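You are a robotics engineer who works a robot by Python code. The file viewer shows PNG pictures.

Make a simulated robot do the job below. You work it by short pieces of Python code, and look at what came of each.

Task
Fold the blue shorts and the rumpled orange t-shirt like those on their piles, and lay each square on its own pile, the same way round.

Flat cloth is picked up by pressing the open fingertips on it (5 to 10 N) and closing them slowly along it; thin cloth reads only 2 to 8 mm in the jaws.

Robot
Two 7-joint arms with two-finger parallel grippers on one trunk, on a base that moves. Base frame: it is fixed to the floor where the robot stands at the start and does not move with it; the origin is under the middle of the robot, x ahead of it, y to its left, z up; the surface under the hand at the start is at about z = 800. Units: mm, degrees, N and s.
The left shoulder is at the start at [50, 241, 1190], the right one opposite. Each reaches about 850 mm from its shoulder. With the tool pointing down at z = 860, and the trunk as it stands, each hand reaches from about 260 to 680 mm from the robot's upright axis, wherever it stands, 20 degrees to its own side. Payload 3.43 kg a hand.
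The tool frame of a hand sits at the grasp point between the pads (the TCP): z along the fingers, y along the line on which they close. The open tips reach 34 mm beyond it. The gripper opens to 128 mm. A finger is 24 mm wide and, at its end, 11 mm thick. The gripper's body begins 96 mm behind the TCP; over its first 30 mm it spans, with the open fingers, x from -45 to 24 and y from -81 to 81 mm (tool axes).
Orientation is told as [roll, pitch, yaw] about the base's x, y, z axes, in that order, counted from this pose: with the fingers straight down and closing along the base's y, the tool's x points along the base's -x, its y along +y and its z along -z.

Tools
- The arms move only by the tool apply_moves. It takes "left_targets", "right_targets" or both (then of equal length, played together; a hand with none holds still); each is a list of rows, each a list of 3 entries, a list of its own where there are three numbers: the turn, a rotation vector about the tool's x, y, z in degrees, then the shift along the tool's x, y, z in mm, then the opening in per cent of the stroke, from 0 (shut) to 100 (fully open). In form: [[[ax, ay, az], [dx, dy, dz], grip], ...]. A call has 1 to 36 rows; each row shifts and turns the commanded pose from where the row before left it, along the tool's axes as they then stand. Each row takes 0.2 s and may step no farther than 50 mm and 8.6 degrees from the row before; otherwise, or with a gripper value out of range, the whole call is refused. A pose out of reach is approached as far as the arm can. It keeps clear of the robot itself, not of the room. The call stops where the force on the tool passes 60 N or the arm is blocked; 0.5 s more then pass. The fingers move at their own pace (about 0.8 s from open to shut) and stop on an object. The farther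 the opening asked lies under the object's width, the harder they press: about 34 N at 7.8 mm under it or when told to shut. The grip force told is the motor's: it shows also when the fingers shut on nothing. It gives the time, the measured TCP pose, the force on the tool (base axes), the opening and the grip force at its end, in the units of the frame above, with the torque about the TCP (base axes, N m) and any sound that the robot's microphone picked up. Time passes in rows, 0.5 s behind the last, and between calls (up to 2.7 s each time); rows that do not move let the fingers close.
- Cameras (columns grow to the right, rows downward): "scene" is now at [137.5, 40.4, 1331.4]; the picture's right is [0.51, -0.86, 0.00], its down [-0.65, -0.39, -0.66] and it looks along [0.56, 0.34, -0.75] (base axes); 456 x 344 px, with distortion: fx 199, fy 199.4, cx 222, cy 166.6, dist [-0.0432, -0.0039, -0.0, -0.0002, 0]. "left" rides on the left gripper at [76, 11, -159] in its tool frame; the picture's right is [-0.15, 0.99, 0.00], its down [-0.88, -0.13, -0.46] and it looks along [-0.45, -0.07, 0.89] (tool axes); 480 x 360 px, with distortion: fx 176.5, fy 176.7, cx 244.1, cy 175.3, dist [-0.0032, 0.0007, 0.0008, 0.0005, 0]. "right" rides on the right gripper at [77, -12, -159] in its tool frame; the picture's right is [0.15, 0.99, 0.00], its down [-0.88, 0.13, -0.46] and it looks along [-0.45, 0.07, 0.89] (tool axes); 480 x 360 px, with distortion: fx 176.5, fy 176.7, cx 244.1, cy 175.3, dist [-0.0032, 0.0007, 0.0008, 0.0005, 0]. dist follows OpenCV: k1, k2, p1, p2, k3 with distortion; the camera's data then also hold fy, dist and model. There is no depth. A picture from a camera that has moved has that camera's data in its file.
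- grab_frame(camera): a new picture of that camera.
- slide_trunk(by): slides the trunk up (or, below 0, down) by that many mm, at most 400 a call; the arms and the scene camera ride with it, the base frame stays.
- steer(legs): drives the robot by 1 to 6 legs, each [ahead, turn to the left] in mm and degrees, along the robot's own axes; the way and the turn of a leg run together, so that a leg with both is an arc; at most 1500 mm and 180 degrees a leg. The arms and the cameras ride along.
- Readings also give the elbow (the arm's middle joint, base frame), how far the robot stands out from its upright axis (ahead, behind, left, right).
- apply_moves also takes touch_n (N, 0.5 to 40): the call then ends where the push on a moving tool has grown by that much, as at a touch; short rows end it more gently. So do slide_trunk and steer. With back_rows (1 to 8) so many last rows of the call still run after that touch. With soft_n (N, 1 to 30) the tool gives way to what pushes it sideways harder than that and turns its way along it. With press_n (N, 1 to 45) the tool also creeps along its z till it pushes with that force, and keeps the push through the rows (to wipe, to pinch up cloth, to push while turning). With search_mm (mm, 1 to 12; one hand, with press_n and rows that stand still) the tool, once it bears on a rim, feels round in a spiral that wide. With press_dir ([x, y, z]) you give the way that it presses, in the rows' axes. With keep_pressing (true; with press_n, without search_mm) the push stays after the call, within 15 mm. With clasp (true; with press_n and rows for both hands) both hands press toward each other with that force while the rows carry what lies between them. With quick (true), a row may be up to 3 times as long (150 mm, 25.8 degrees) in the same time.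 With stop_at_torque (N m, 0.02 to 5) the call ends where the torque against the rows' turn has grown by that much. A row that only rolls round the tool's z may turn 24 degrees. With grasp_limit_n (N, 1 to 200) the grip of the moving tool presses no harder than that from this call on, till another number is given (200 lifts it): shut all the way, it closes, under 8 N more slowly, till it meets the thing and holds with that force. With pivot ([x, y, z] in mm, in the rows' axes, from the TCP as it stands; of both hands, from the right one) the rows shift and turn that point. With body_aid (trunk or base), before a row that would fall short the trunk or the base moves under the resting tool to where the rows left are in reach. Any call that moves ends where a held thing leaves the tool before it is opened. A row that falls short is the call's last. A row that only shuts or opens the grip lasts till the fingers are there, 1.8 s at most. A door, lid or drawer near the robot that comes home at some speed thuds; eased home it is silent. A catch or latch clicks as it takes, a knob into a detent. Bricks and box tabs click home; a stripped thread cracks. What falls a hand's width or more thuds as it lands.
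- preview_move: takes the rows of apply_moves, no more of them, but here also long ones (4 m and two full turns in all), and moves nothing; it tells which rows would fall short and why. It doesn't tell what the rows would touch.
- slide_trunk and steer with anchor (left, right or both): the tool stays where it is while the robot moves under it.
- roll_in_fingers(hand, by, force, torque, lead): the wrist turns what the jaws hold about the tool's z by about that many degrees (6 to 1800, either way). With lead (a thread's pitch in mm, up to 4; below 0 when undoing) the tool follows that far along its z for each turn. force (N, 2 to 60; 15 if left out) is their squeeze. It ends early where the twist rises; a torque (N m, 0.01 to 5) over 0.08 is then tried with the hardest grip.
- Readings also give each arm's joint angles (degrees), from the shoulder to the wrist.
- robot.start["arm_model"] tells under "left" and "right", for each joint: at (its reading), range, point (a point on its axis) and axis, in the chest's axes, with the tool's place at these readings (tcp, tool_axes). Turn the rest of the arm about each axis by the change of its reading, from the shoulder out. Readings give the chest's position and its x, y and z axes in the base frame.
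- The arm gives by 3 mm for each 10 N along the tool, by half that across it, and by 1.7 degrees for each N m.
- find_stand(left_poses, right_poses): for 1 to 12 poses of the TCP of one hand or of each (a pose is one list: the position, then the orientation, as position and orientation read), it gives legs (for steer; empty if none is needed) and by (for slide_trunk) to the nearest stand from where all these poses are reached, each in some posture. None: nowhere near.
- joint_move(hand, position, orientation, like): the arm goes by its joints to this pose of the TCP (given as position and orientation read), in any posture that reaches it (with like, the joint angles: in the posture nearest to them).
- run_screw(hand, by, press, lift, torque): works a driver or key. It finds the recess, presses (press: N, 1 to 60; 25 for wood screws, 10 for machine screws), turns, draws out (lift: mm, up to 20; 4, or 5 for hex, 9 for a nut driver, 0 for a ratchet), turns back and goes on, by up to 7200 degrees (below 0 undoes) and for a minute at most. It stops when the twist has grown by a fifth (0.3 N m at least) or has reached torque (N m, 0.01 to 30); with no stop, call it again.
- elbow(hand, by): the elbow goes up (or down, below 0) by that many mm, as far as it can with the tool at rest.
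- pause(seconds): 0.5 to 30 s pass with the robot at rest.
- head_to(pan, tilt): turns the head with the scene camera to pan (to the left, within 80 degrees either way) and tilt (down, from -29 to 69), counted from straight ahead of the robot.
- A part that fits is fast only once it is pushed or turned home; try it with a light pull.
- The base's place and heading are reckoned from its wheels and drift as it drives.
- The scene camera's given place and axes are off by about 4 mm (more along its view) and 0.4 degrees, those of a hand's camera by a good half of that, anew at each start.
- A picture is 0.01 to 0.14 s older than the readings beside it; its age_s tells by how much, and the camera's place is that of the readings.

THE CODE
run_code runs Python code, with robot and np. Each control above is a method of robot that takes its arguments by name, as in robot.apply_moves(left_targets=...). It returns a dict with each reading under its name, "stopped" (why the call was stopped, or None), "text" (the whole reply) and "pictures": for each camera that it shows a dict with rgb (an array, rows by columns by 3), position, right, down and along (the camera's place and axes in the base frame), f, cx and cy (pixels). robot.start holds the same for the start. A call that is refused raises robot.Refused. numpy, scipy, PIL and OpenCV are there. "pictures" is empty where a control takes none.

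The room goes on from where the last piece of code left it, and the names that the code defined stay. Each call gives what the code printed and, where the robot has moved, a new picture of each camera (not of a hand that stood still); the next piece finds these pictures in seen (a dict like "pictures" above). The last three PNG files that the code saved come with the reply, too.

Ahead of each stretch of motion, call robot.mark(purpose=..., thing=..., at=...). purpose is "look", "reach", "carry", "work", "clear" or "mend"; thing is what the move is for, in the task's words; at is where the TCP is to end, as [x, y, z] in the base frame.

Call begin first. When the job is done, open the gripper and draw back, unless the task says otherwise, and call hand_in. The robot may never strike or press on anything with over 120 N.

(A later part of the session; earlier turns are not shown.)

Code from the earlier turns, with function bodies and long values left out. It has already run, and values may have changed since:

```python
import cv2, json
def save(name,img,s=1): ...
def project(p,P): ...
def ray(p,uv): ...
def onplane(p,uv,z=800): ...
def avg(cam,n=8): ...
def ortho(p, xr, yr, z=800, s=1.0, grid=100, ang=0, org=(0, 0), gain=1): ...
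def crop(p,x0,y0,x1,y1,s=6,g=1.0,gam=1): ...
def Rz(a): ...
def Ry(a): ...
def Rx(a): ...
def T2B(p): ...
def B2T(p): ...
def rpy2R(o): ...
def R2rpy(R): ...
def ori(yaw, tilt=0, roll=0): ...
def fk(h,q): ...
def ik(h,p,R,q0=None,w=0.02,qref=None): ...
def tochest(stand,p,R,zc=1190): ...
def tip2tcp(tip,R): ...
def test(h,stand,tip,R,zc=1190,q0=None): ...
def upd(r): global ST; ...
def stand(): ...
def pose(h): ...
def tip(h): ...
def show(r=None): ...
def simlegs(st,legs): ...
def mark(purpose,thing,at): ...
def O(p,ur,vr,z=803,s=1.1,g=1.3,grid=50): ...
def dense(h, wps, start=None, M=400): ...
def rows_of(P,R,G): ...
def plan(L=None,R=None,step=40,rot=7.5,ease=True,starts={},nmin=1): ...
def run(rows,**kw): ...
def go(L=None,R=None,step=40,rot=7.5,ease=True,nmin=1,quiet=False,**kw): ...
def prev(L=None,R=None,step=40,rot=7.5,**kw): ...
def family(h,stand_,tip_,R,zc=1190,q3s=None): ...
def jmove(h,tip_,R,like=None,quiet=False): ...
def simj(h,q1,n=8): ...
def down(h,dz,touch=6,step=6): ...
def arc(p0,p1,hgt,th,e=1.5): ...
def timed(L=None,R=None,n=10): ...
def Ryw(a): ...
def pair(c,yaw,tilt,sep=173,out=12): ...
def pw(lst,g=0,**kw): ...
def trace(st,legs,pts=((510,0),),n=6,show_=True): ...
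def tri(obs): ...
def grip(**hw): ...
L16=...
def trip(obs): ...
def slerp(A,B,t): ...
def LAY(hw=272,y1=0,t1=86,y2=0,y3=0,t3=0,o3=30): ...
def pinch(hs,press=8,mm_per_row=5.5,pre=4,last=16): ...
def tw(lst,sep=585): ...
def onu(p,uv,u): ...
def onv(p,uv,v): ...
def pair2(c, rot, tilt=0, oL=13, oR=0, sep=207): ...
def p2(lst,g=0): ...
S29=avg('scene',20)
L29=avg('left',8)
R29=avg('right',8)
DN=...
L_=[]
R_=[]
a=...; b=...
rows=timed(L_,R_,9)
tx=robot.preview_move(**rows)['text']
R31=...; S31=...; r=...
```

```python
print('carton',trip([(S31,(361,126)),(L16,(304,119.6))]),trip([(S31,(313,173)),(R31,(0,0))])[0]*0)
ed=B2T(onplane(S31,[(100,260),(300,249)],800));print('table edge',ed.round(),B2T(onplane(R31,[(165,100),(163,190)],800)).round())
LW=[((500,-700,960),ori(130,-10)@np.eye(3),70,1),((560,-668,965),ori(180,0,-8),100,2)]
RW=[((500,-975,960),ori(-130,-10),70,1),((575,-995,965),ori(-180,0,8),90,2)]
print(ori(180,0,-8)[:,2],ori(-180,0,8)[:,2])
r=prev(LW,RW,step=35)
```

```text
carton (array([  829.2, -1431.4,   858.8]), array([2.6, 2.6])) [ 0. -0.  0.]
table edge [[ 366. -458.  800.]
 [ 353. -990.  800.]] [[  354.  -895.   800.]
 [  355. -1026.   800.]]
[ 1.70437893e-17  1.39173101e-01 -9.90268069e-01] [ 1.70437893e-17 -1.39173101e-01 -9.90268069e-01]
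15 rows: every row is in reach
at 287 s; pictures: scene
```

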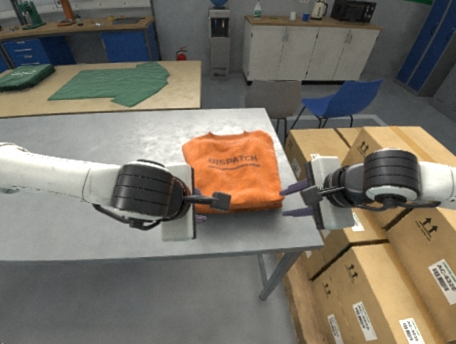

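```python
import inspect
print(stand(), tip('left'), tip('right'))
S=avg('scene',4); L=avg('left',4); R=avg('right',4)
from PIL import Image
save('s.png',crop(S,0,0,456,344,2,1.0))
save('l.png',crop(L,0,0,480,360,2,1.0))
save('r.png',crop(R,0,0,480,360,2,1.0))
```

```text
(np.float64(1.2169459667807805), np.float64(-746.7034545537564), -4.699999999999999) [ 429.9910857  -738.6309597   905.71109904] [ 429.79594939 -951.48056273  905.40172972]
at 287 s; pictures: s.png, l.png, r.png
```

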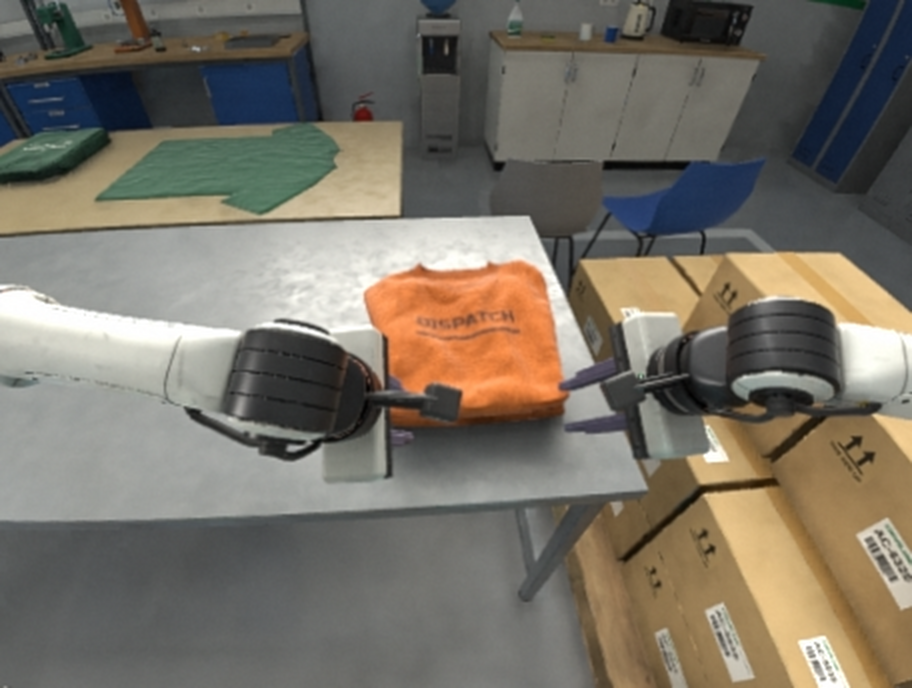

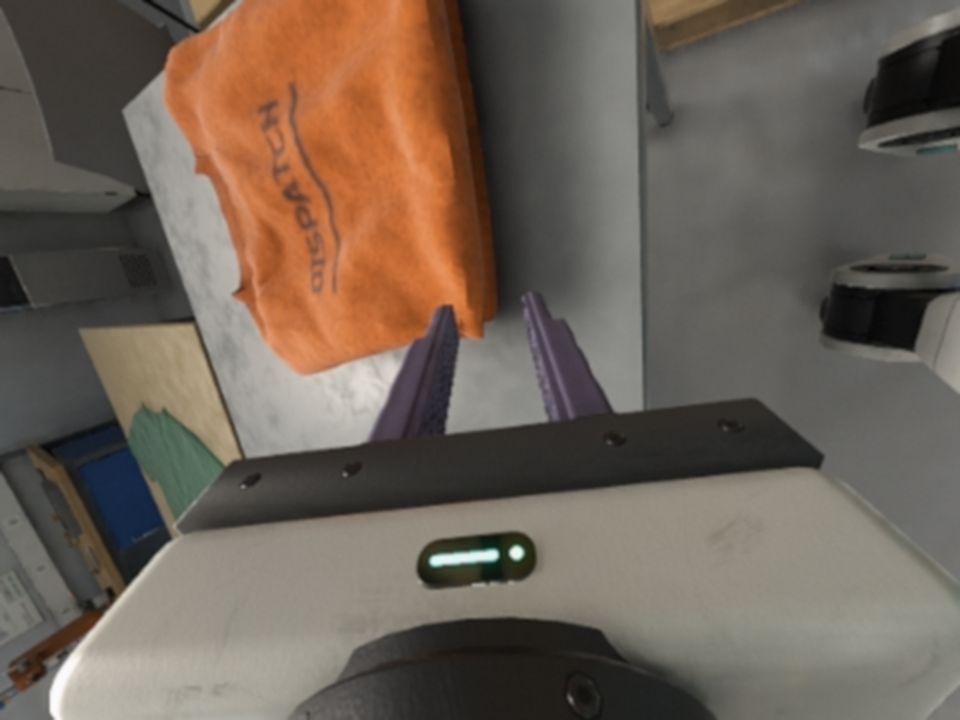

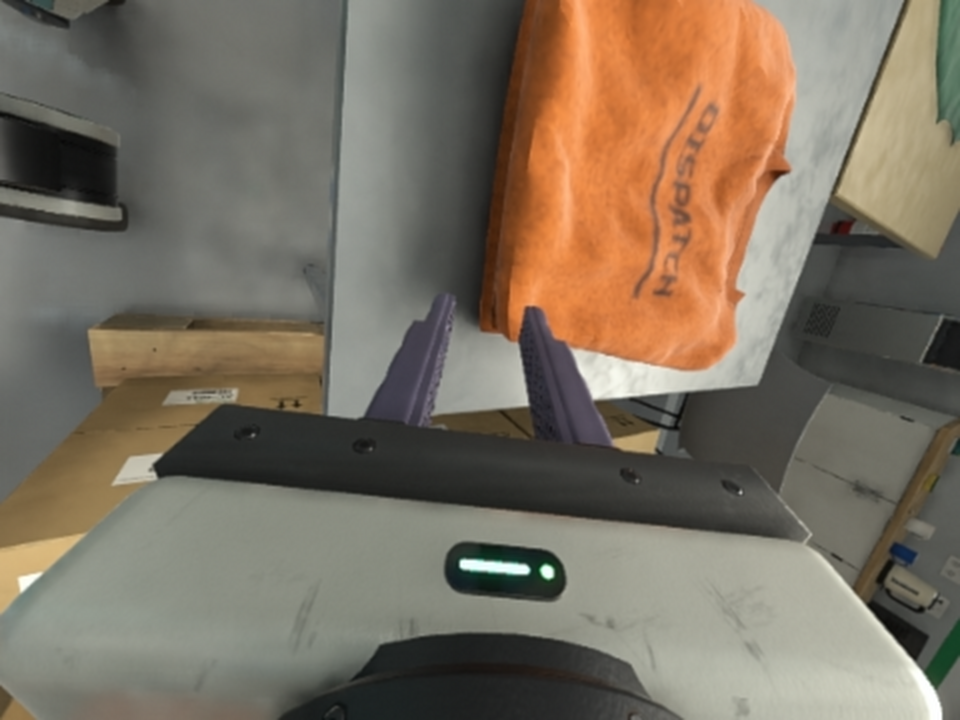

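```python
def outl(im,ur,vr,s,pts,col=(0,255,255)):
    im=np.ascontiguousarray(im)
    P=np.array([[(vr[1]-v)*s,(ur[1]-u)*s] for u,v in pts]).round().astype(np.int32)
    cv2.polylines(im,[P],True,col,1); return im
PILE=[(472,-707),(810,-707),(835,-773),(835,-919),(810,-984),(472,-984)]
ur,vr=(420,900),(-1080,-600)
ims=[outl(O(p,ur,vr,z=848,s=1.3,g=1.1),ur,vr,1.3,PILE) for p in (S,L,R)]
save('o.png',np.hstack(ims))
```

```text
at 287 s; pictures: o.png
```

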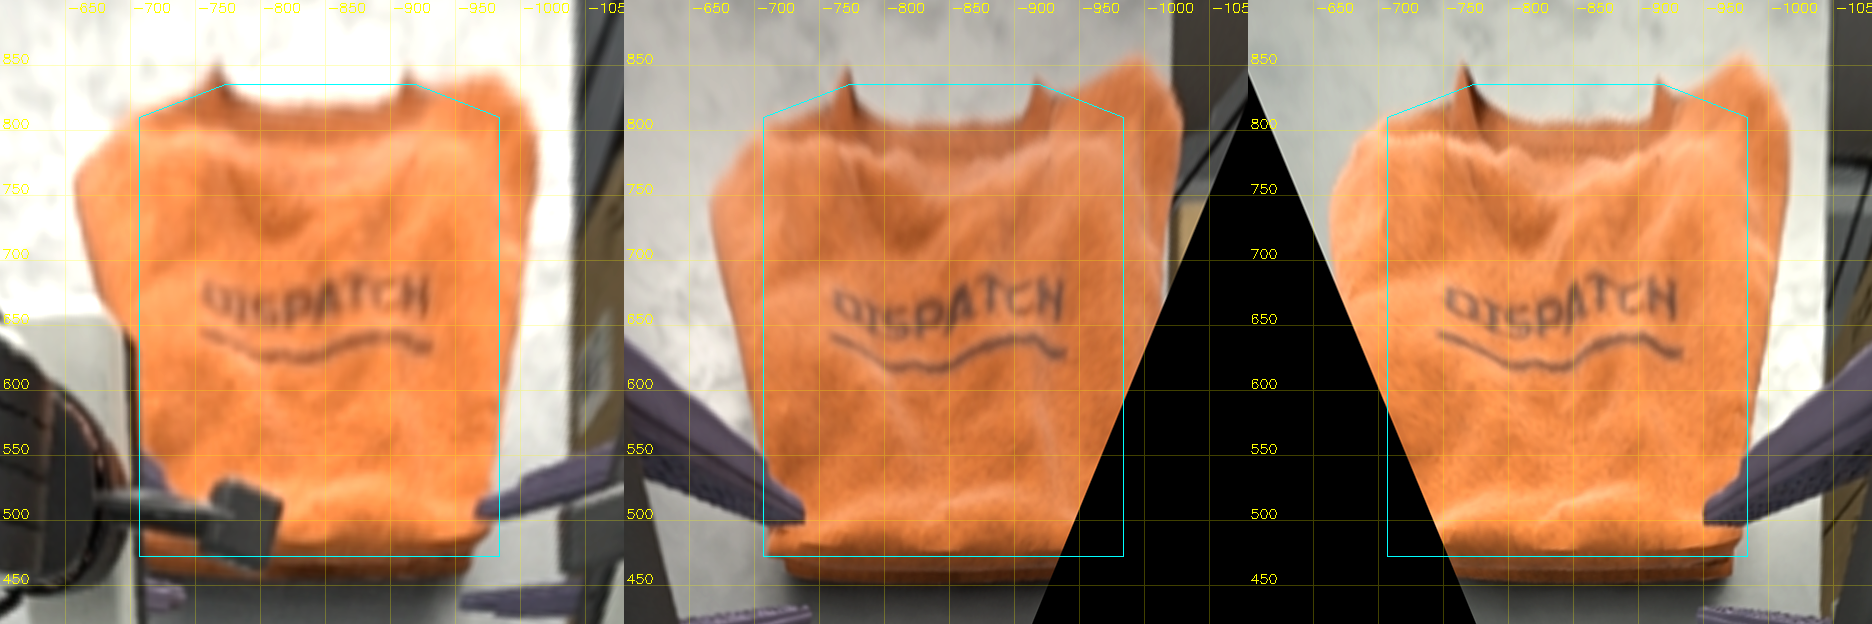

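```python
du,dv=175*np.cos(np.radians(4.7)),-175*np.sin(np.radians(4.7))
def rel(p): return (p[0]-du,p[1]-dv,p[2])
for yl,yr in((180,-180),(0,0)):
    sl=1 if yl==180 else -1
    print('yaw',yl)
    Lw=[(rel((735,-690,965)),ori(yl-0.01*sl,0,12*sl),110),(rel((745,-700,845)),ori(yl,0,15*sl),110),(rel((745,-745,860)),ori(yl,0,15*sl),0),(rel((745,-745,860)),ori(yl,0,60*sl),0),(rel((745,-660,910)),ori(yl,0,60*sl),30)]
    Rw=[(rel((745,-990,965)),ori(yr,0,-12*sl),100),(rel((770,-985,845)),ori(yr,0,-15*sl),100),(rel((770,-950,860)),ori(yr,0,-15*sl),0),(rel((770,-950,860)),ori(yr,0,-60*sl),0),(rel((770,-1030,910)),ori(yr,0,-60*sl),30)]
    prev(L=Lw); prev(R=Rw)
show()
```

```text
yaw 180
27 rows: every row is in reach
27 rows: right hand would fall short: row 24, 25, 26 (row 24: the arm is stretched; short by 4.0 mm and 4.0 degrees; no clear posture reaches the last pose from here; it does with the base 100.0 mm ahead and 0.0 to the left; it does with the tool turned by [5.0, -14.0, -26.0] degrees about the base axes; with body_aid the robot looks for a place from which the rows are in reach)
yaw 0
26 rows: every row is in reach
26 rows: right hand would fall short: row 21, 22, 23, 26 (row 21: joint 7 at its end (1 is at the shoulder); short by 4.0 mm and 6.0 degrees; no clear posture reaches the last pose from here; it does with the base 100.0 mm ahead and 0.0 to the left; it does with the tool turned by [5.0, -14.0, -26.0] degrees about the base axes; with body_aid the robot looks for a place from which the rows are in reach)
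t 287.1 stand [   1.2 -746.7   -4.7] chest z 1184.5 out [470.0, 280.0, 450.0, 560.0]
left tip [ 430.  -738.6  905.7] z [ 0.46 -0.2  -0.86] y [-0.88  0.   -0.47] F [2.4, -0.6, -1.0] w 39.8 gf 0.0 q [  84.   32.  -94.  130. -129.   82.   13.] el [ 354. -388. 1154.]
right tip [ 429.8 -951.5  905.4] z [ 0.46  0.2  -0.86] y [0.88 0.   0.47] F [0.0, -0.2, -1.4] w 40.1 gf 0.1 q [  80.   63.  -89.  133. -121.   66.  -22.] el [  166. -1272.  1157.]
at 287 s; pictures: scene
```

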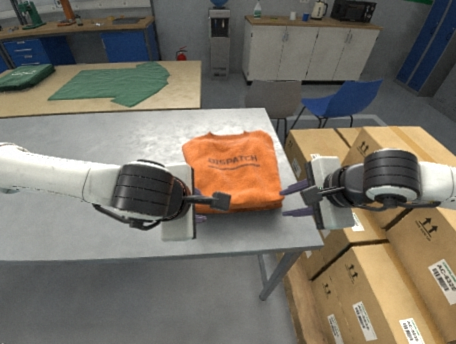

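```python
mark('reach','orange t-shirt: flared shoulders',(735,-690,999))
LW=[((560,-672,965),ori(179.9,0,12),115)]
RW=[((570,-978,965),ori(-179.9,0,-12),100)]
r=go(L=LW,R=RW)
if not r['stopped']:
    r=upd(robot.steer(legs=[[175,0]])); show(r)
S32=avg('scene',4); L32=avg('left',4); R32=avg('right',4)
save('l.png',crop(L32,0,0,480,360,2,1.0)); save('r.png',crop(R32,0,0,480,360,2,1.0))
ur,vr=(420,900),(-1080,-600)
ims=[outl(O(p,ur,vr,z=848,s=1.3,g=1.1),ur,vr,1.3,PILE) for p in (S32,L32,R32)]
save('o.png',np.hstack(ims))
```

```text
t 290.9 stand [   1.2 -746.7   -4.7] chest z 1184.0 out [690.0, 280.0, 450.0, 450.0]
left tip [ 560.4 -671.6  964.3] z [-0.01 -0.21 -0.98] y [ 0.   -0.98  0.21] F [1.7, -1.0, -1.1] w 115.8 gf 0.1 q [ 85.  30. -74.  77. -89.  93.  52.] el [ 360. -401. 1166.]
right tip [ 569.3 -977.9  964.5] z [ 0.    0.21 -0.98] y [-0.   -0.98 -0.21] F [0.7, -0.9, -0.9] w 101.2 gf 0.1 q [ 89.  30. -79.  63. -85.  93.  29.] el [  297. -1154.  1184.]
  > left joints allow a turn about the tool's z of: [220.0, -120.0]
  > right joints allow a turn about the tool's z of: [140.0, -200.0]
t 292.7 stand [ 168.2 -764.2   -4.9] chest z 1184.0 out [690.0, 280.0, 450.0, 450.0]
left tip [ 729.6 -687.2  964.1] z [-0.01 -0.21 -0.98] y [-0.   -0.98  0.21] F [1.0, -0.6, 0.6] w 115.8 gf 0.1 q [ 85.  30. -74.  77. -89.  93.  52.] el [ 529. -416. 1166.]
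right tip [ 738.2 -993.4  964.3] z [ 0.    0.21 -0.98] y [-0.   -0.98 -0.21] F [0.4, -0.5, -0.7] w 101.2 gf 0.0 q [ 89.  30. -79.  63. -85.  93.  29.] el [  466. -1170.  1184.]
at 293 s; pictures: scene, right, left, l.png, r.png, o.png
```

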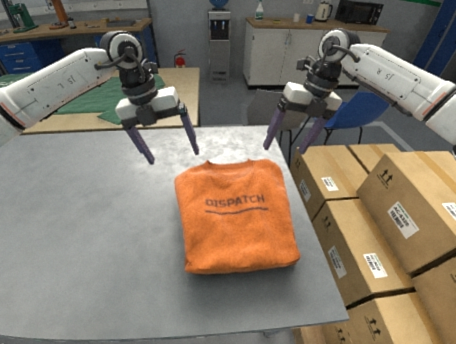

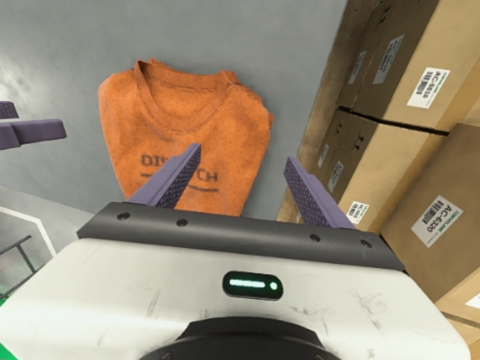

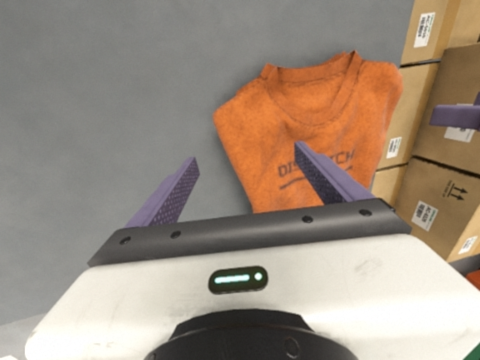

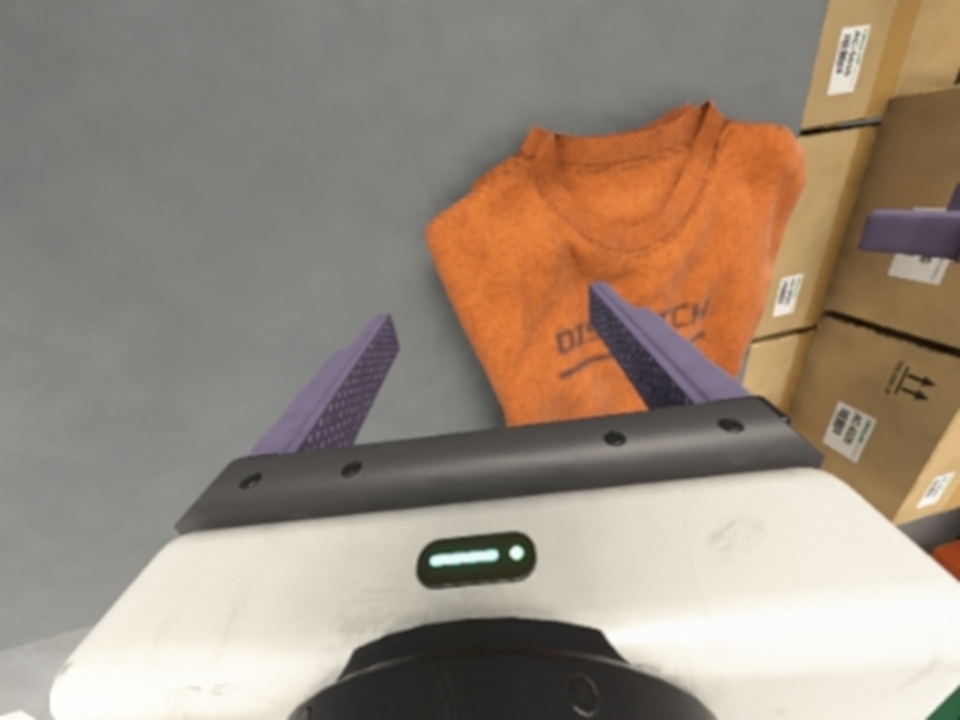

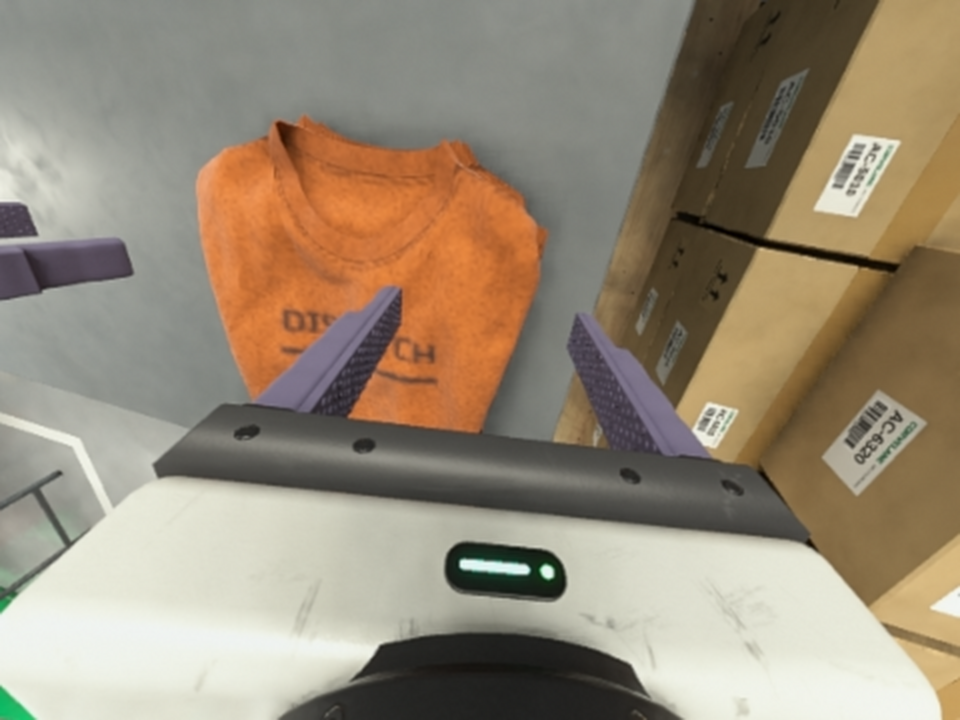

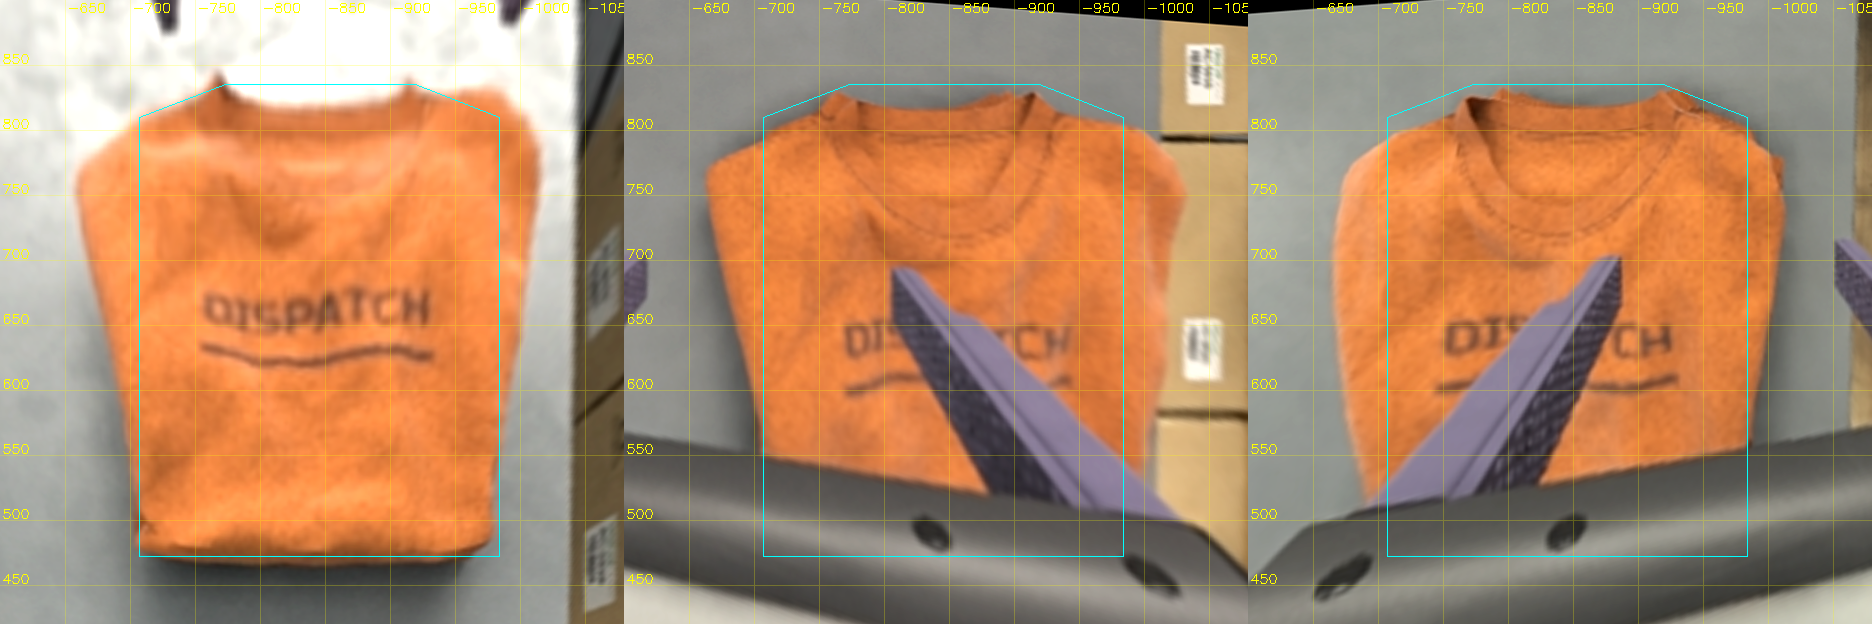

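```python
L32=avg('left',16); R32=avg('right',16); S32=avg('scene',12)
from scipy.ndimage import gaussian_filter as gf
def sweep(pa,pb,ur,vr,zs,s=1.0,win=9,hp=5):
    sc=[]
    for z in zs:
        a=O(pa,ur,vr,z=z,s=s,g=1,grid=0).astype(np.float32)[...,:2].sum(-1); b=O(pb,ur,vr,z=z,s=s,g=1,grid=0).astype(np.float32)[...,:2].sum(-1)
        a=gf(a,1.2)-gf(a,hp); b=gf(b,1.2)-gf(b,hp)
        a=np.tanh(a/4); b=np.tanh(b/4)
        sc.append(gf(a*b,win)/np.sqrt(gf(a*a,win)*gf(b*b,win)+1e-6))
    sc=np.array(sc); return np.array(zs)[sc.argmax(0)],sc.max(0)
ur,vr=(580,850),(-1030,-640)
zs=np.arange(815,892,1.5)
Z,C=sweep(L32,R32,ur,vr,zs)
print('v    ',' '.join('%7d'%v for v in range(-670,-1020,-20)))
for u in range(810,590,-20):
    print(u,' ',' '.join('%4d/%2d'%(Z[int(ur[1]-u),int(vr[1]-v)],C[int(ur[1]-u),int(vr[1]-v)]*99) for v in range(-670,-1020,-20)))
cm=cv2.applyColorMap(((Z-815)/77*255).astype(np.uint8),cv2.COLORMAP_JET)[...,::-1]*np.clip((C[...,None]-.25)*3,0,1)
save('z.png',cv2.resize(cm.astype(np.uint8),None,fx=2.5,fy=2.5))
save('l.png',crop(L32,195,40,415,220,5,1.1)); save('r.png',crop(R32,85,45,305,225,5,1.1))
```

```text
v        -670    -690    -710    -730    -750    -770    -790    -810    -830    -850    -870    -890    -910    -930    -950    -970    -990   -1010
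810    870/17  848/34  849/68  839/63  842/18  854/30  849/30  824/67  815/75  840/74  839/72  839/72  827/34  851/31  843/50  858/62  863/40  858/20
790    842/67  846/69  851/71  854/61  849/50  828/51  845/33  839/65  840/63  839/51  837/61  848/50  827/40  852/55  855/57  870/61  863/50  821/30
770    839/79  839/41  860/32  854/45  855/42  828/57  831/46  851/41  840/61  840/56  849/53  849/58  827/48  857/48  860/63  873/69  873/75  827/31
750    845/53  825/28  879/42  840/30  867/52  867/35  863/51  854/24  852/67  851/65  860/42  863/51  861/48  863/40  867/57  870/61  872/60  840/49
730    849/52  890/26  890/29  870/52  869/61  867/58  864/70  864/62  861/61  861/57  864/56  866/65  867/60  867/43  870/64  872/50  870/31  840/63
710    854/62  854/15  867/25  870/59  867/69  866/46  857/47  861/51  864/71  864/60  869/48  870/38  882/38  870/48  873/65  870/32  869/42  846/73
690    858/72  858/28  870/41  872/57  866/56  860/36  855/37  864/14  869/54  870/53  830/35  869/28  869/49  870/56  873/68  872/40  870/44  848/57
670    861/67  863/47  872/37  872/48  861/52  858/66  855/49  815/32  882/22  872/21  875/10  827/37  866/56  866/45  872/51  873/56  866/44  836/33
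650    863/58  864/65  875/44  872/51  863/55  861/57  819/41  831/32  815/18  818/11  864/18  863/51  864/71  863/52  830/41  873/62  839/36  837/34
630    866/44  867/79  815/35  875/49  867/52  863/72  867/69  876/24  815/17  816/28  827/10  878/35  864/71  861/70  845/36  873/56  872/16  842/32
610    881/43  869/81  870/37  840/54  872/46  869/58  884/47  866/25  872/13  840/36  864/ 8  873/27  867/39  858/64  843/22  873/47  858/30  848/18
at 293 s; pictures: z.png, l.png, r.png
```

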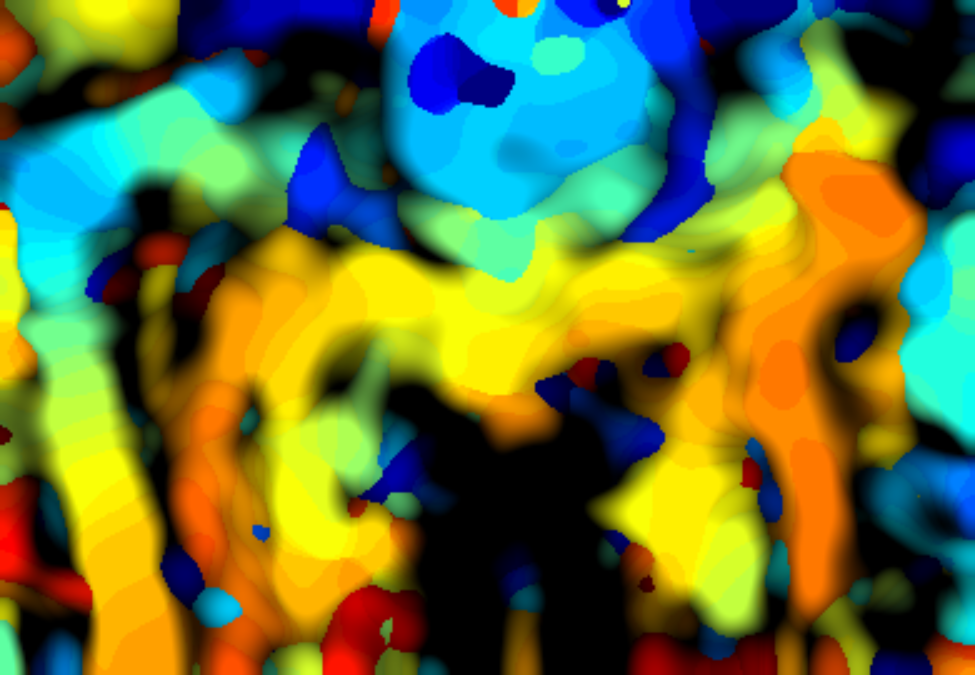

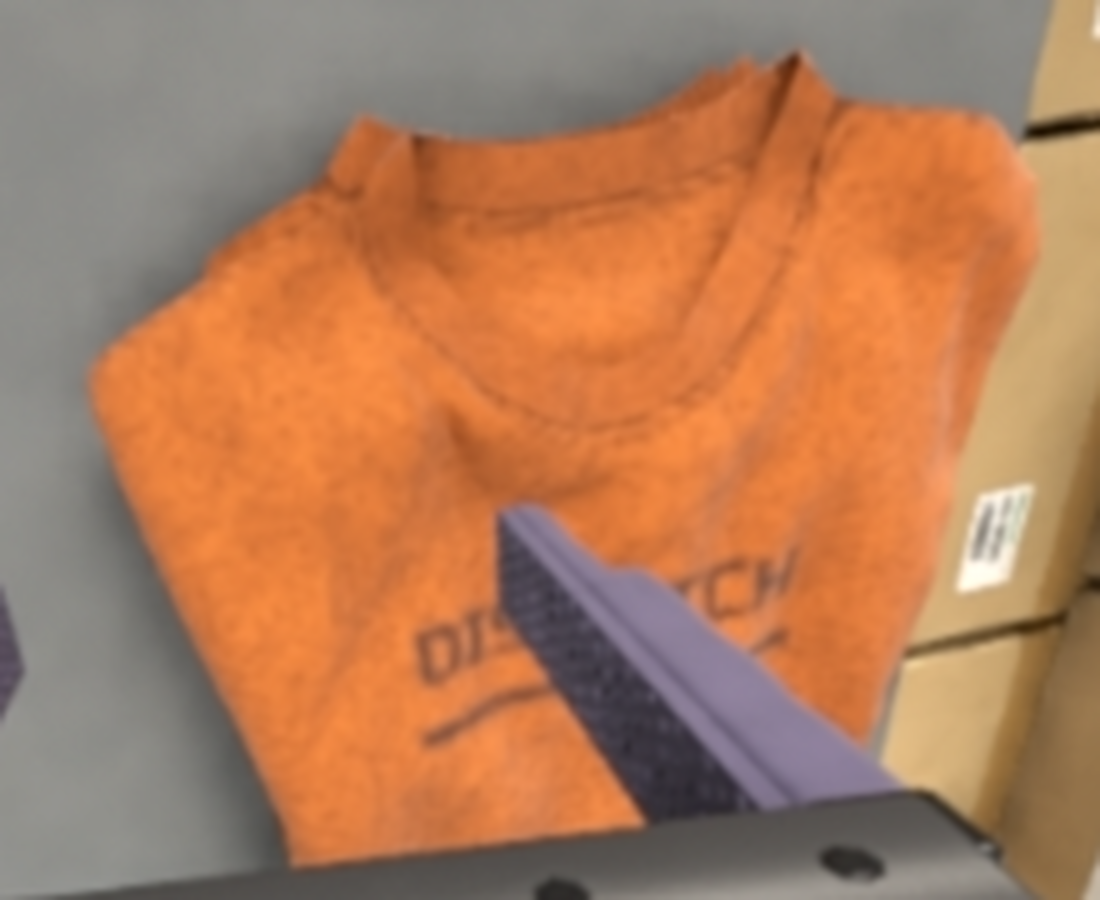

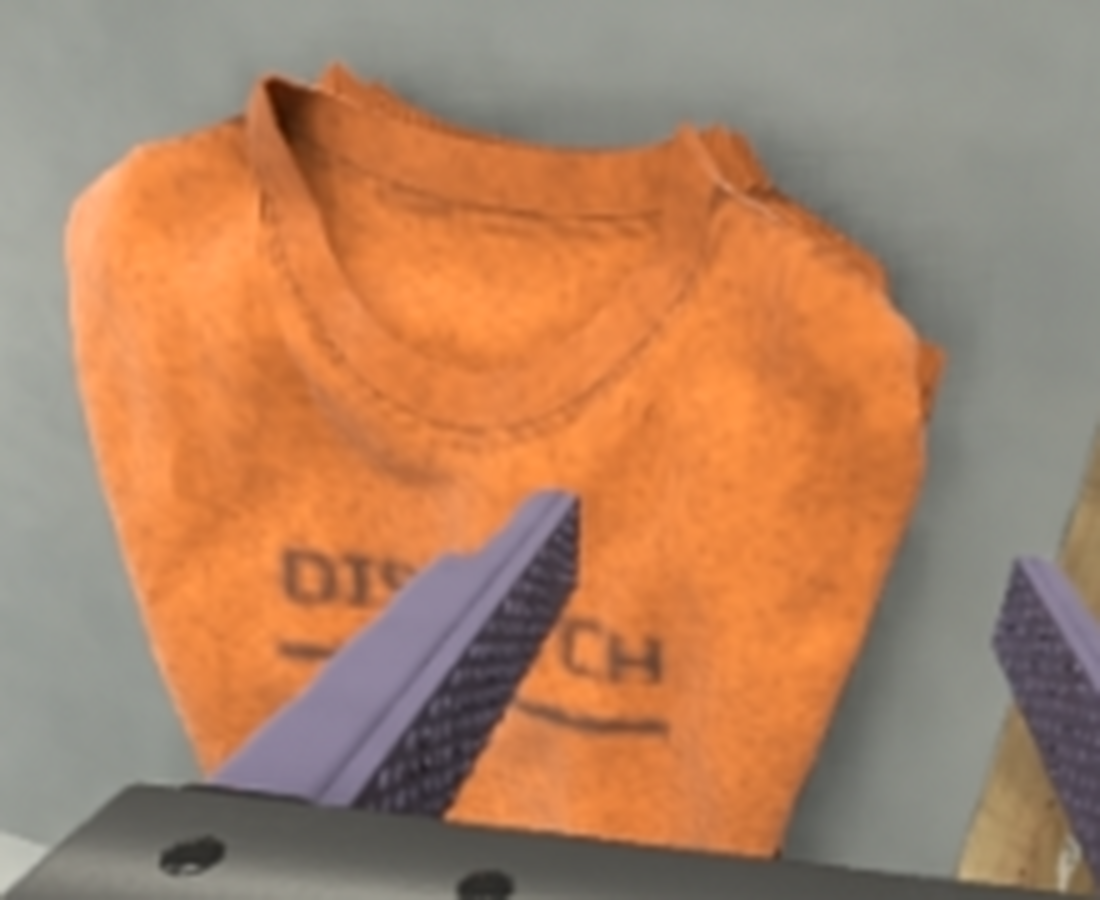

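```python
def pinpose(h,P,w,roll):
    s=1 if h=='left' else -1
    e=np.array([0,s*np.cos(np.radians(roll)),-np.sin(np.radians(roll))])
    return (np.array(P,float)+e*w/2, ori(179.9*s,0,roll*s), w)
PL=(745,-748,850)
mark('reach','orange t-shirt: left shoulder',pinpose('left',PL,105,10)[0]+[0,0,34])
r=go(L=[pinpose('left',(745,-748,872),105,10)],quiet=True)
r=go(L=[pinpose('left',PL,105,10)],step=5,ease=False,touch_n=6)
La=avg('left',4); Ra=avg('right',4)
save('l.png',crop(La,120,20,420,245,3.5,1.1)); save('r.png',crop(Ra,45,25,305,225,4,1.1))
```

```text
t 295.8 stand [ 168.7 -764.3   -4.9] chest z 1184.0 out [690.0, 280.0, 420.0, 450.0]
left tip [ 744.8 -696.1  841.5] z [ 0.   -0.17 -0.99] y [-0.   -0.99  0.17] F [-0.3, -0.5, 2.8] w 103.9 gf 0.2 q [ 76.  25. -80.  70. -97.  82.  48.] el [ 530. -439. 1115.]
right tip [ 738.3 -993.5  964.6] z [ 0.    0.21 -0.98] y [ 0.   -0.98 -0.21] F [0.6, -0.5, -0.5] w 101.2 gf 0.1 q [ 89.  30. -79.  63. -85.  93.  29.] el [  466. -1169.  1184.]
  > left joints allow a turn about the tool's z of: [220.0, -120.0]
at 296 s; pictures: scene, left, l.png, r.png
```

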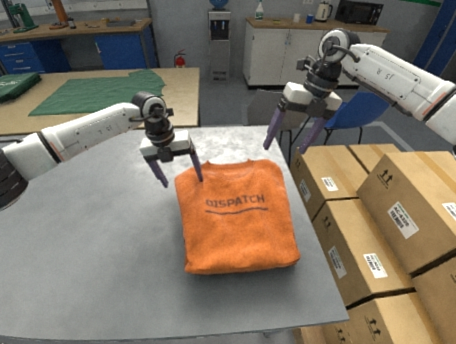

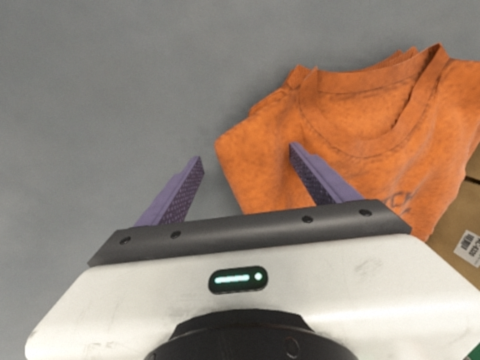

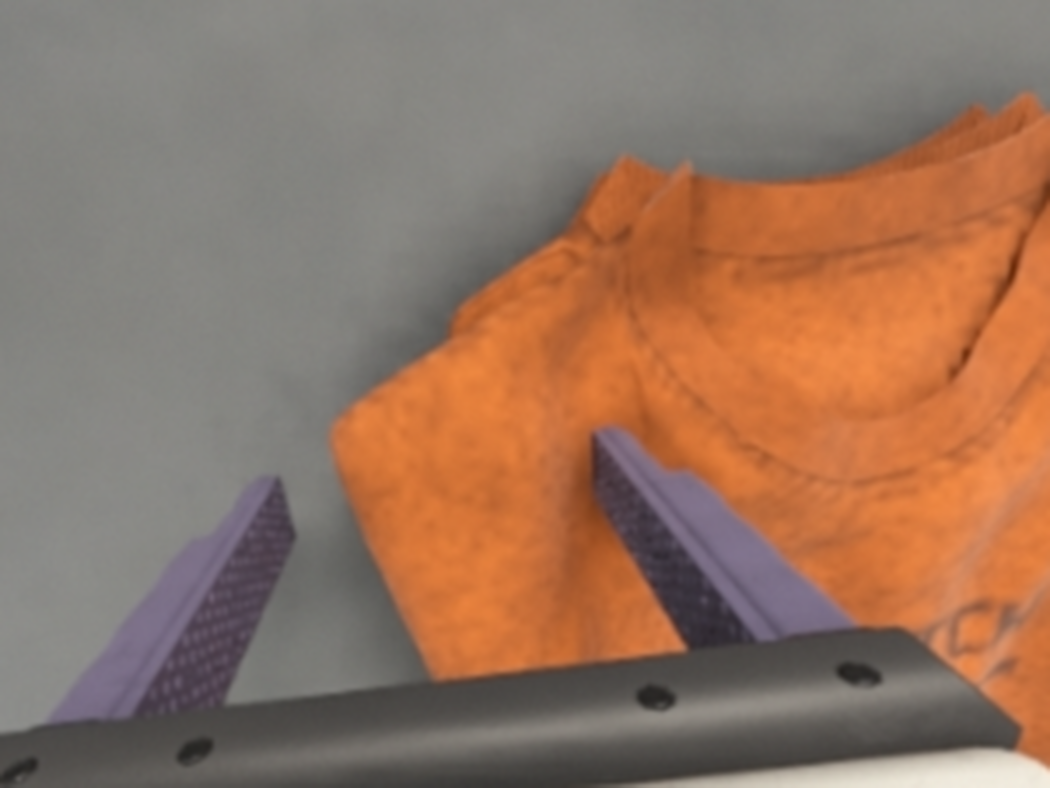

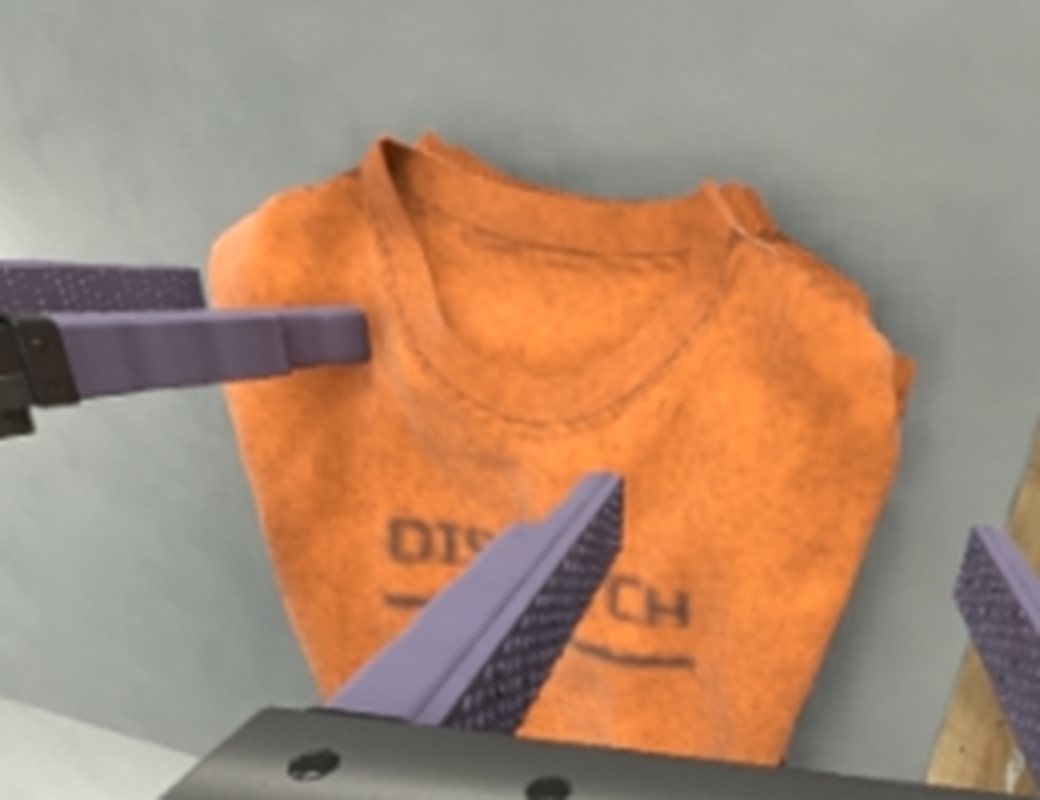

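```python
PL=(745,-748,848)
mark('work','orange t-shirt: tuck left shoulder',pinpose('left',PL,35,3)[0]+[0,0,34])
W=[pinpose('left',PL,80,10)+(25,),pinpose('left',PL,50,6)+(55,),pinpose('left',PL,35,3)+(70,)]
r=run(timed(L=W,n=12)); show(r)
Lb=avg('left',4); Rb=avg('right',4); Sb=avg('scene',4)
save('l.png',crop(Lb,120,20,420,245,3.5,1.1)); save('r.png',crop(Rb,45,25,305,225,4,1.1))
ur,vr=(420,900),(-1080,-600)
save('o.png',np.hstack([outl(O(p,ur,vr,z=855,s=1.3,g=1.1),ur,vr,1.3,PILE) for p in (Sb,Lb,Rb)]))
```

```text
t 298.8 stand [ 168.8 -764.2   -4.9] chest z 1184.0 out [690.0, 280.0, 370.0, 450.0]
left tip [ 744.8 -729.2  848. ] z [-0.   -0.05 -1.  ] y [-0.   -1.    0.05] F [-0.8, 1.0, 5.6] w 34.3 gf 0.0 q [  79.   15.  -83.   63. -100.   87.   51.] el [ 544. -491. 1127.]
right tip [ 738.3 -993.3  964.6] z [ 0.    0.21 -0.98] y [ 0.   -0.98 -0.21] F [0.5, -0.8, -0.5] w 101.2 gf 0.0 q [ 89.  30. -79.  63. -85.  93.  29.] el [  466. -1169.  1184.]
  > left joints allow a turn about the tool's z of: [220.0, -120.0]
at 299 s; pictures: scene, left, l.png, r.png, o.png
```

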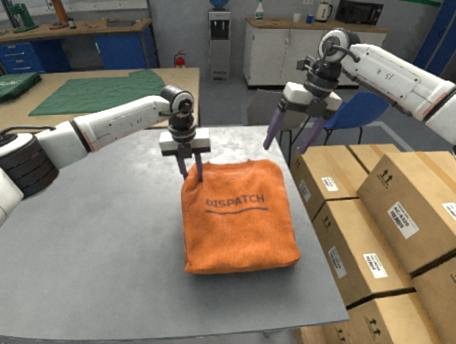

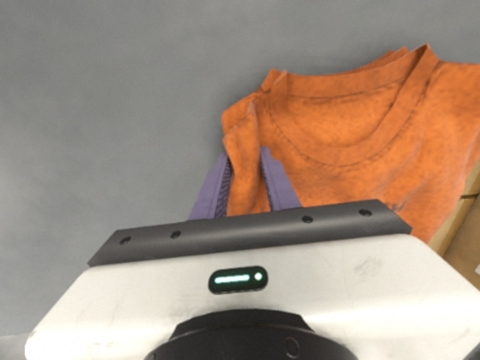

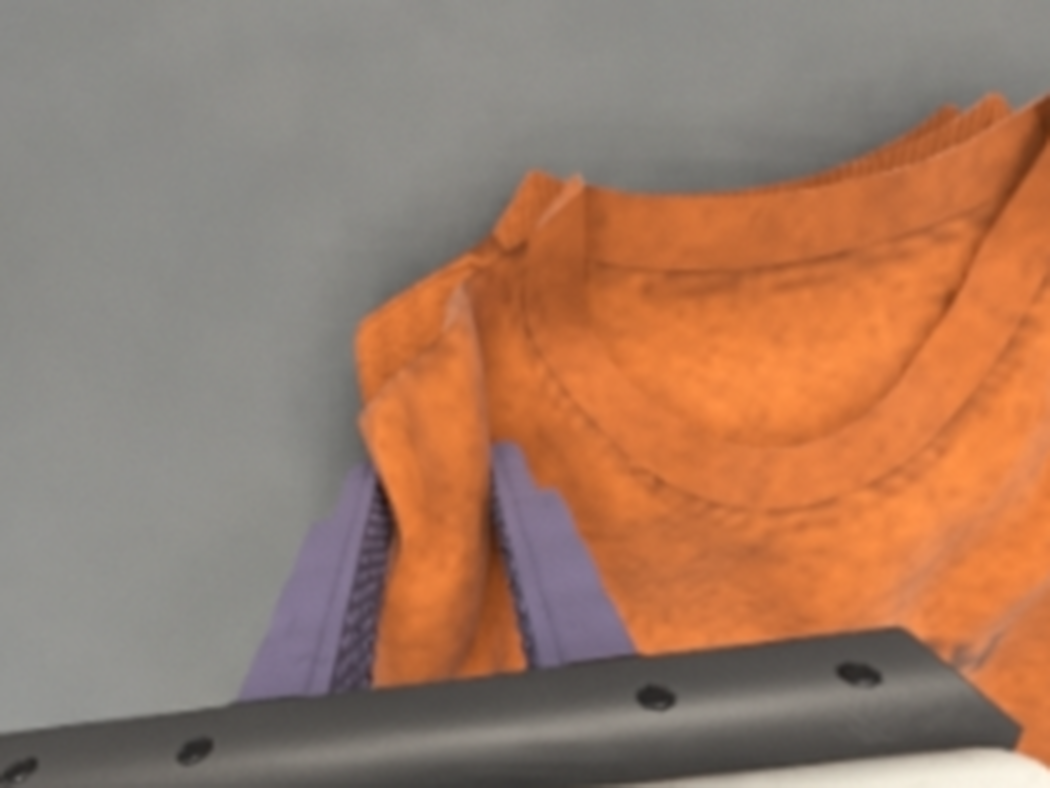

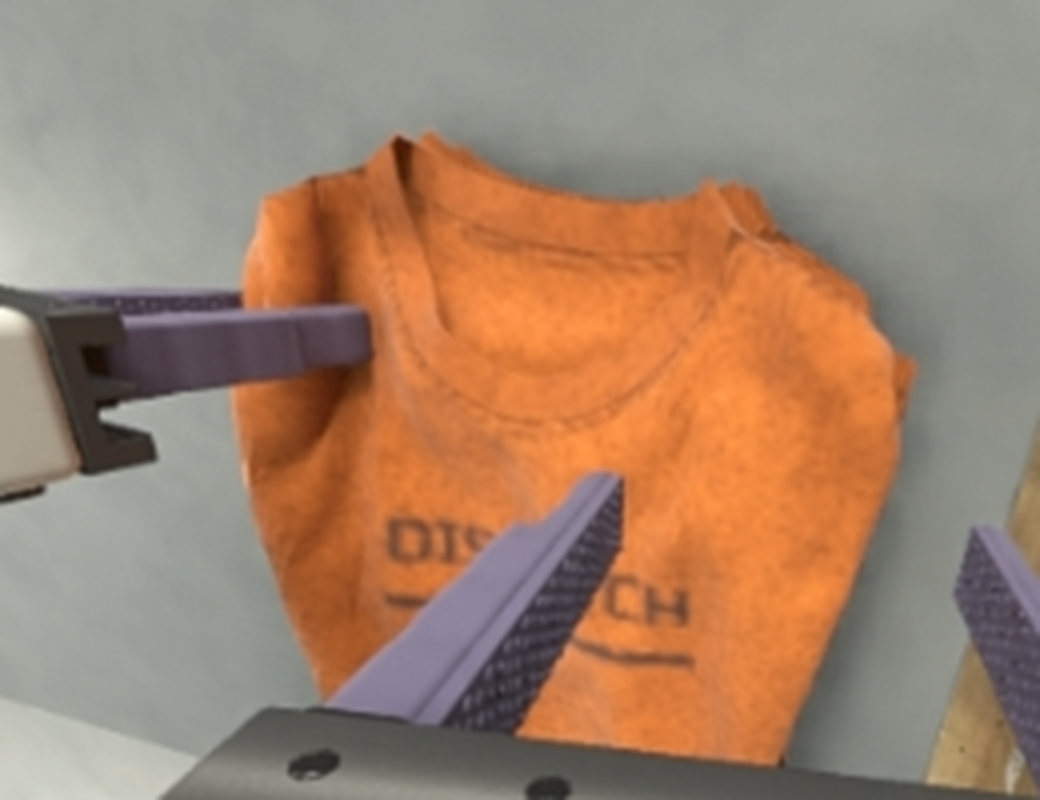

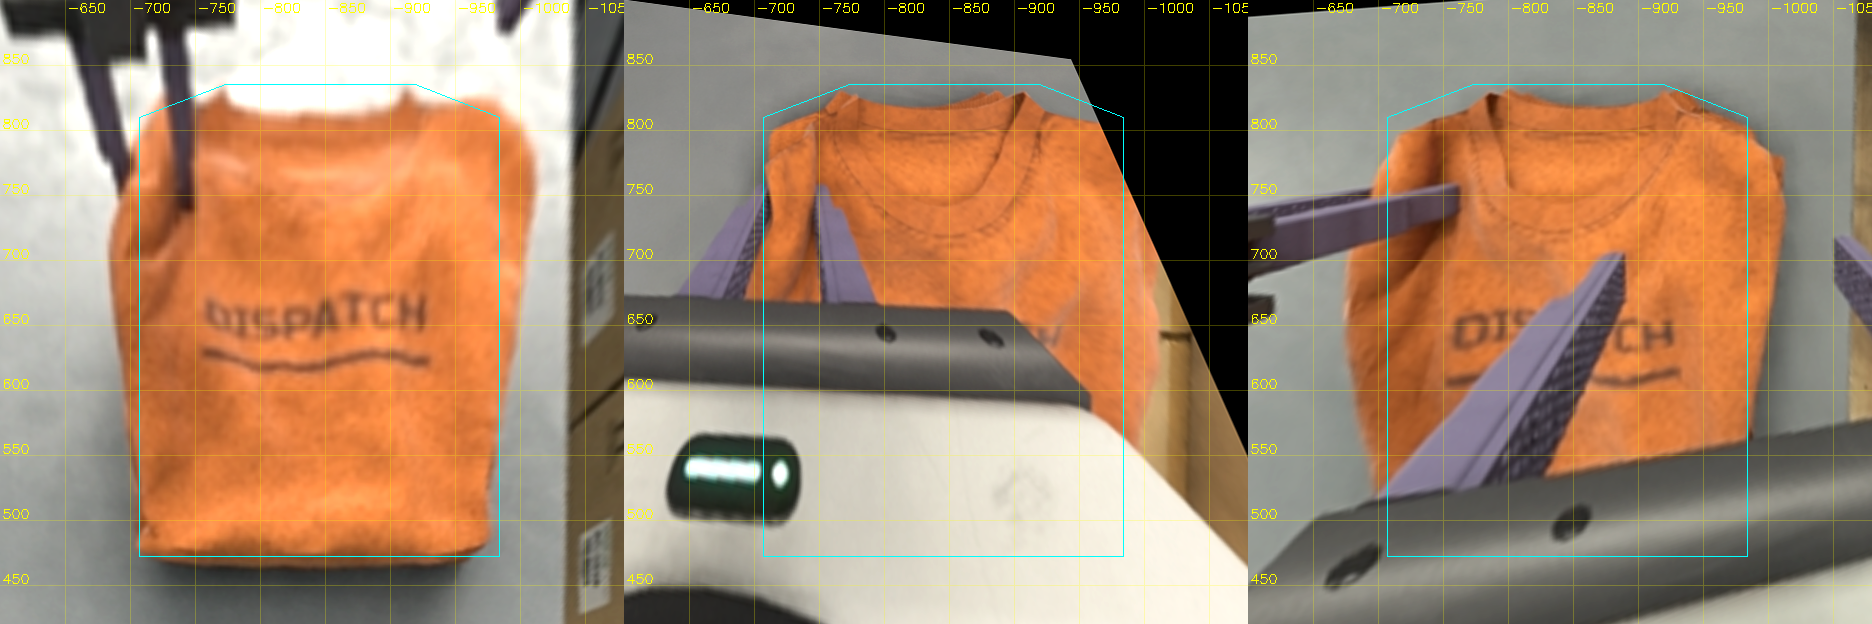

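```python
print(trip([(Lb,(120+462/3.5,20+285/3.5)),(Rb,(45+266/4,25+198/4))]))
Lb=avg('left',12); Rb=avg('right',12); Sb=avg('scene',12)
ur,vr=(620,850),(-820,-660)
Z,C=sweep(Lb,Rb,ur,vr,np.arange(825,905,1.5),win=6)
print('v    ',' '.join('%7d'%v for v in range(-690,-800,-10)))
for u in range(810,660,-10):
    print(u,' ',' '.join('%4d/%2d'%(Z[int(ur[1]-u),int(vr[1]-v)],C[int(ur[1]-u),int(vr[1]-v)]*99) for v in range(-690,-800,-10)))
save('s.png',crop(Sb,160,135,310,285,7,1.0))
save('o.png',np.vstack([np.hstack([O(p,(640,830),(-800,-660),z=z,s=2.2,g=1.1) for z in (860,870,880,890)]) for p in (Sb,Lb,Rb)]))
```

```text
(array([ 802.3, -743.3,  879. ]), array([4.6, 4.6]))
v        -690    -700    -710    -720    -730    -740    -750    -760    -770    -780    -790
810    882/56  886/61  852/65  853/57  858/44  862/61  862/45  870/36  870/60  868/61  847/52
800    879/58  853/75  853/78  852/63  856/31  862/66  862/64  846/56  879/46  840/56  840/58
790    877/51  855/59  855/61  843/40  877/44  829/55  829/68  844/61  843/47  838/64  838/70
780    876/53  861/63  861/60  837/31  876/40  876/72  828/59  844/53  844/52  865/63  844/51
770    882/58  904/33  834/55  837/44  826/48  825/70  856/54  855/55  849/41  849/62  825/52
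760    859/44  897/12  835/19  859/43  828/61  825/53  825/25  825/56  825/41  856/40  825/56
750    858/16  858/26  856/11  856/21  825/17  825/15  846/35  891/44  840/37  859/56  861/62
740    856/ 2  904/13  877/35  825/15  844/33  904/43  844/42  843/37  841/47  840/55  864/72
730    883/17  904/40  837/40  825/27  825/12  904/31  843/65  843/45  874/34  838/45  834/58
720    883/-6  883/32  850/44  853/33  862/46  862/63  843/48  843/61  894/20  829/32  861/46
710    825/-7  879/ 2  882/54  862/74  864/73  862/63  904/43  850/47  853/25  886/30  858/51
700    825/32  877/43  880/53  877/35  867/69  898/70  904/72  850/45  892/42  838/47  855/46
690    825/66  825/42  879/26  885/45  891/63  847/67  903/48  867/40  892/55  838/34  853/29
680    826/76  825/63  876/50  883/55  844/65  846/75  847/62  885/52  850/28  829/13  828/34
670    829/62  828/56  846/48  850/45  844/48  844/62  874/61  901/43  885/44  885/33  826/29
at 299 s; pictures: s.png, o.png
```

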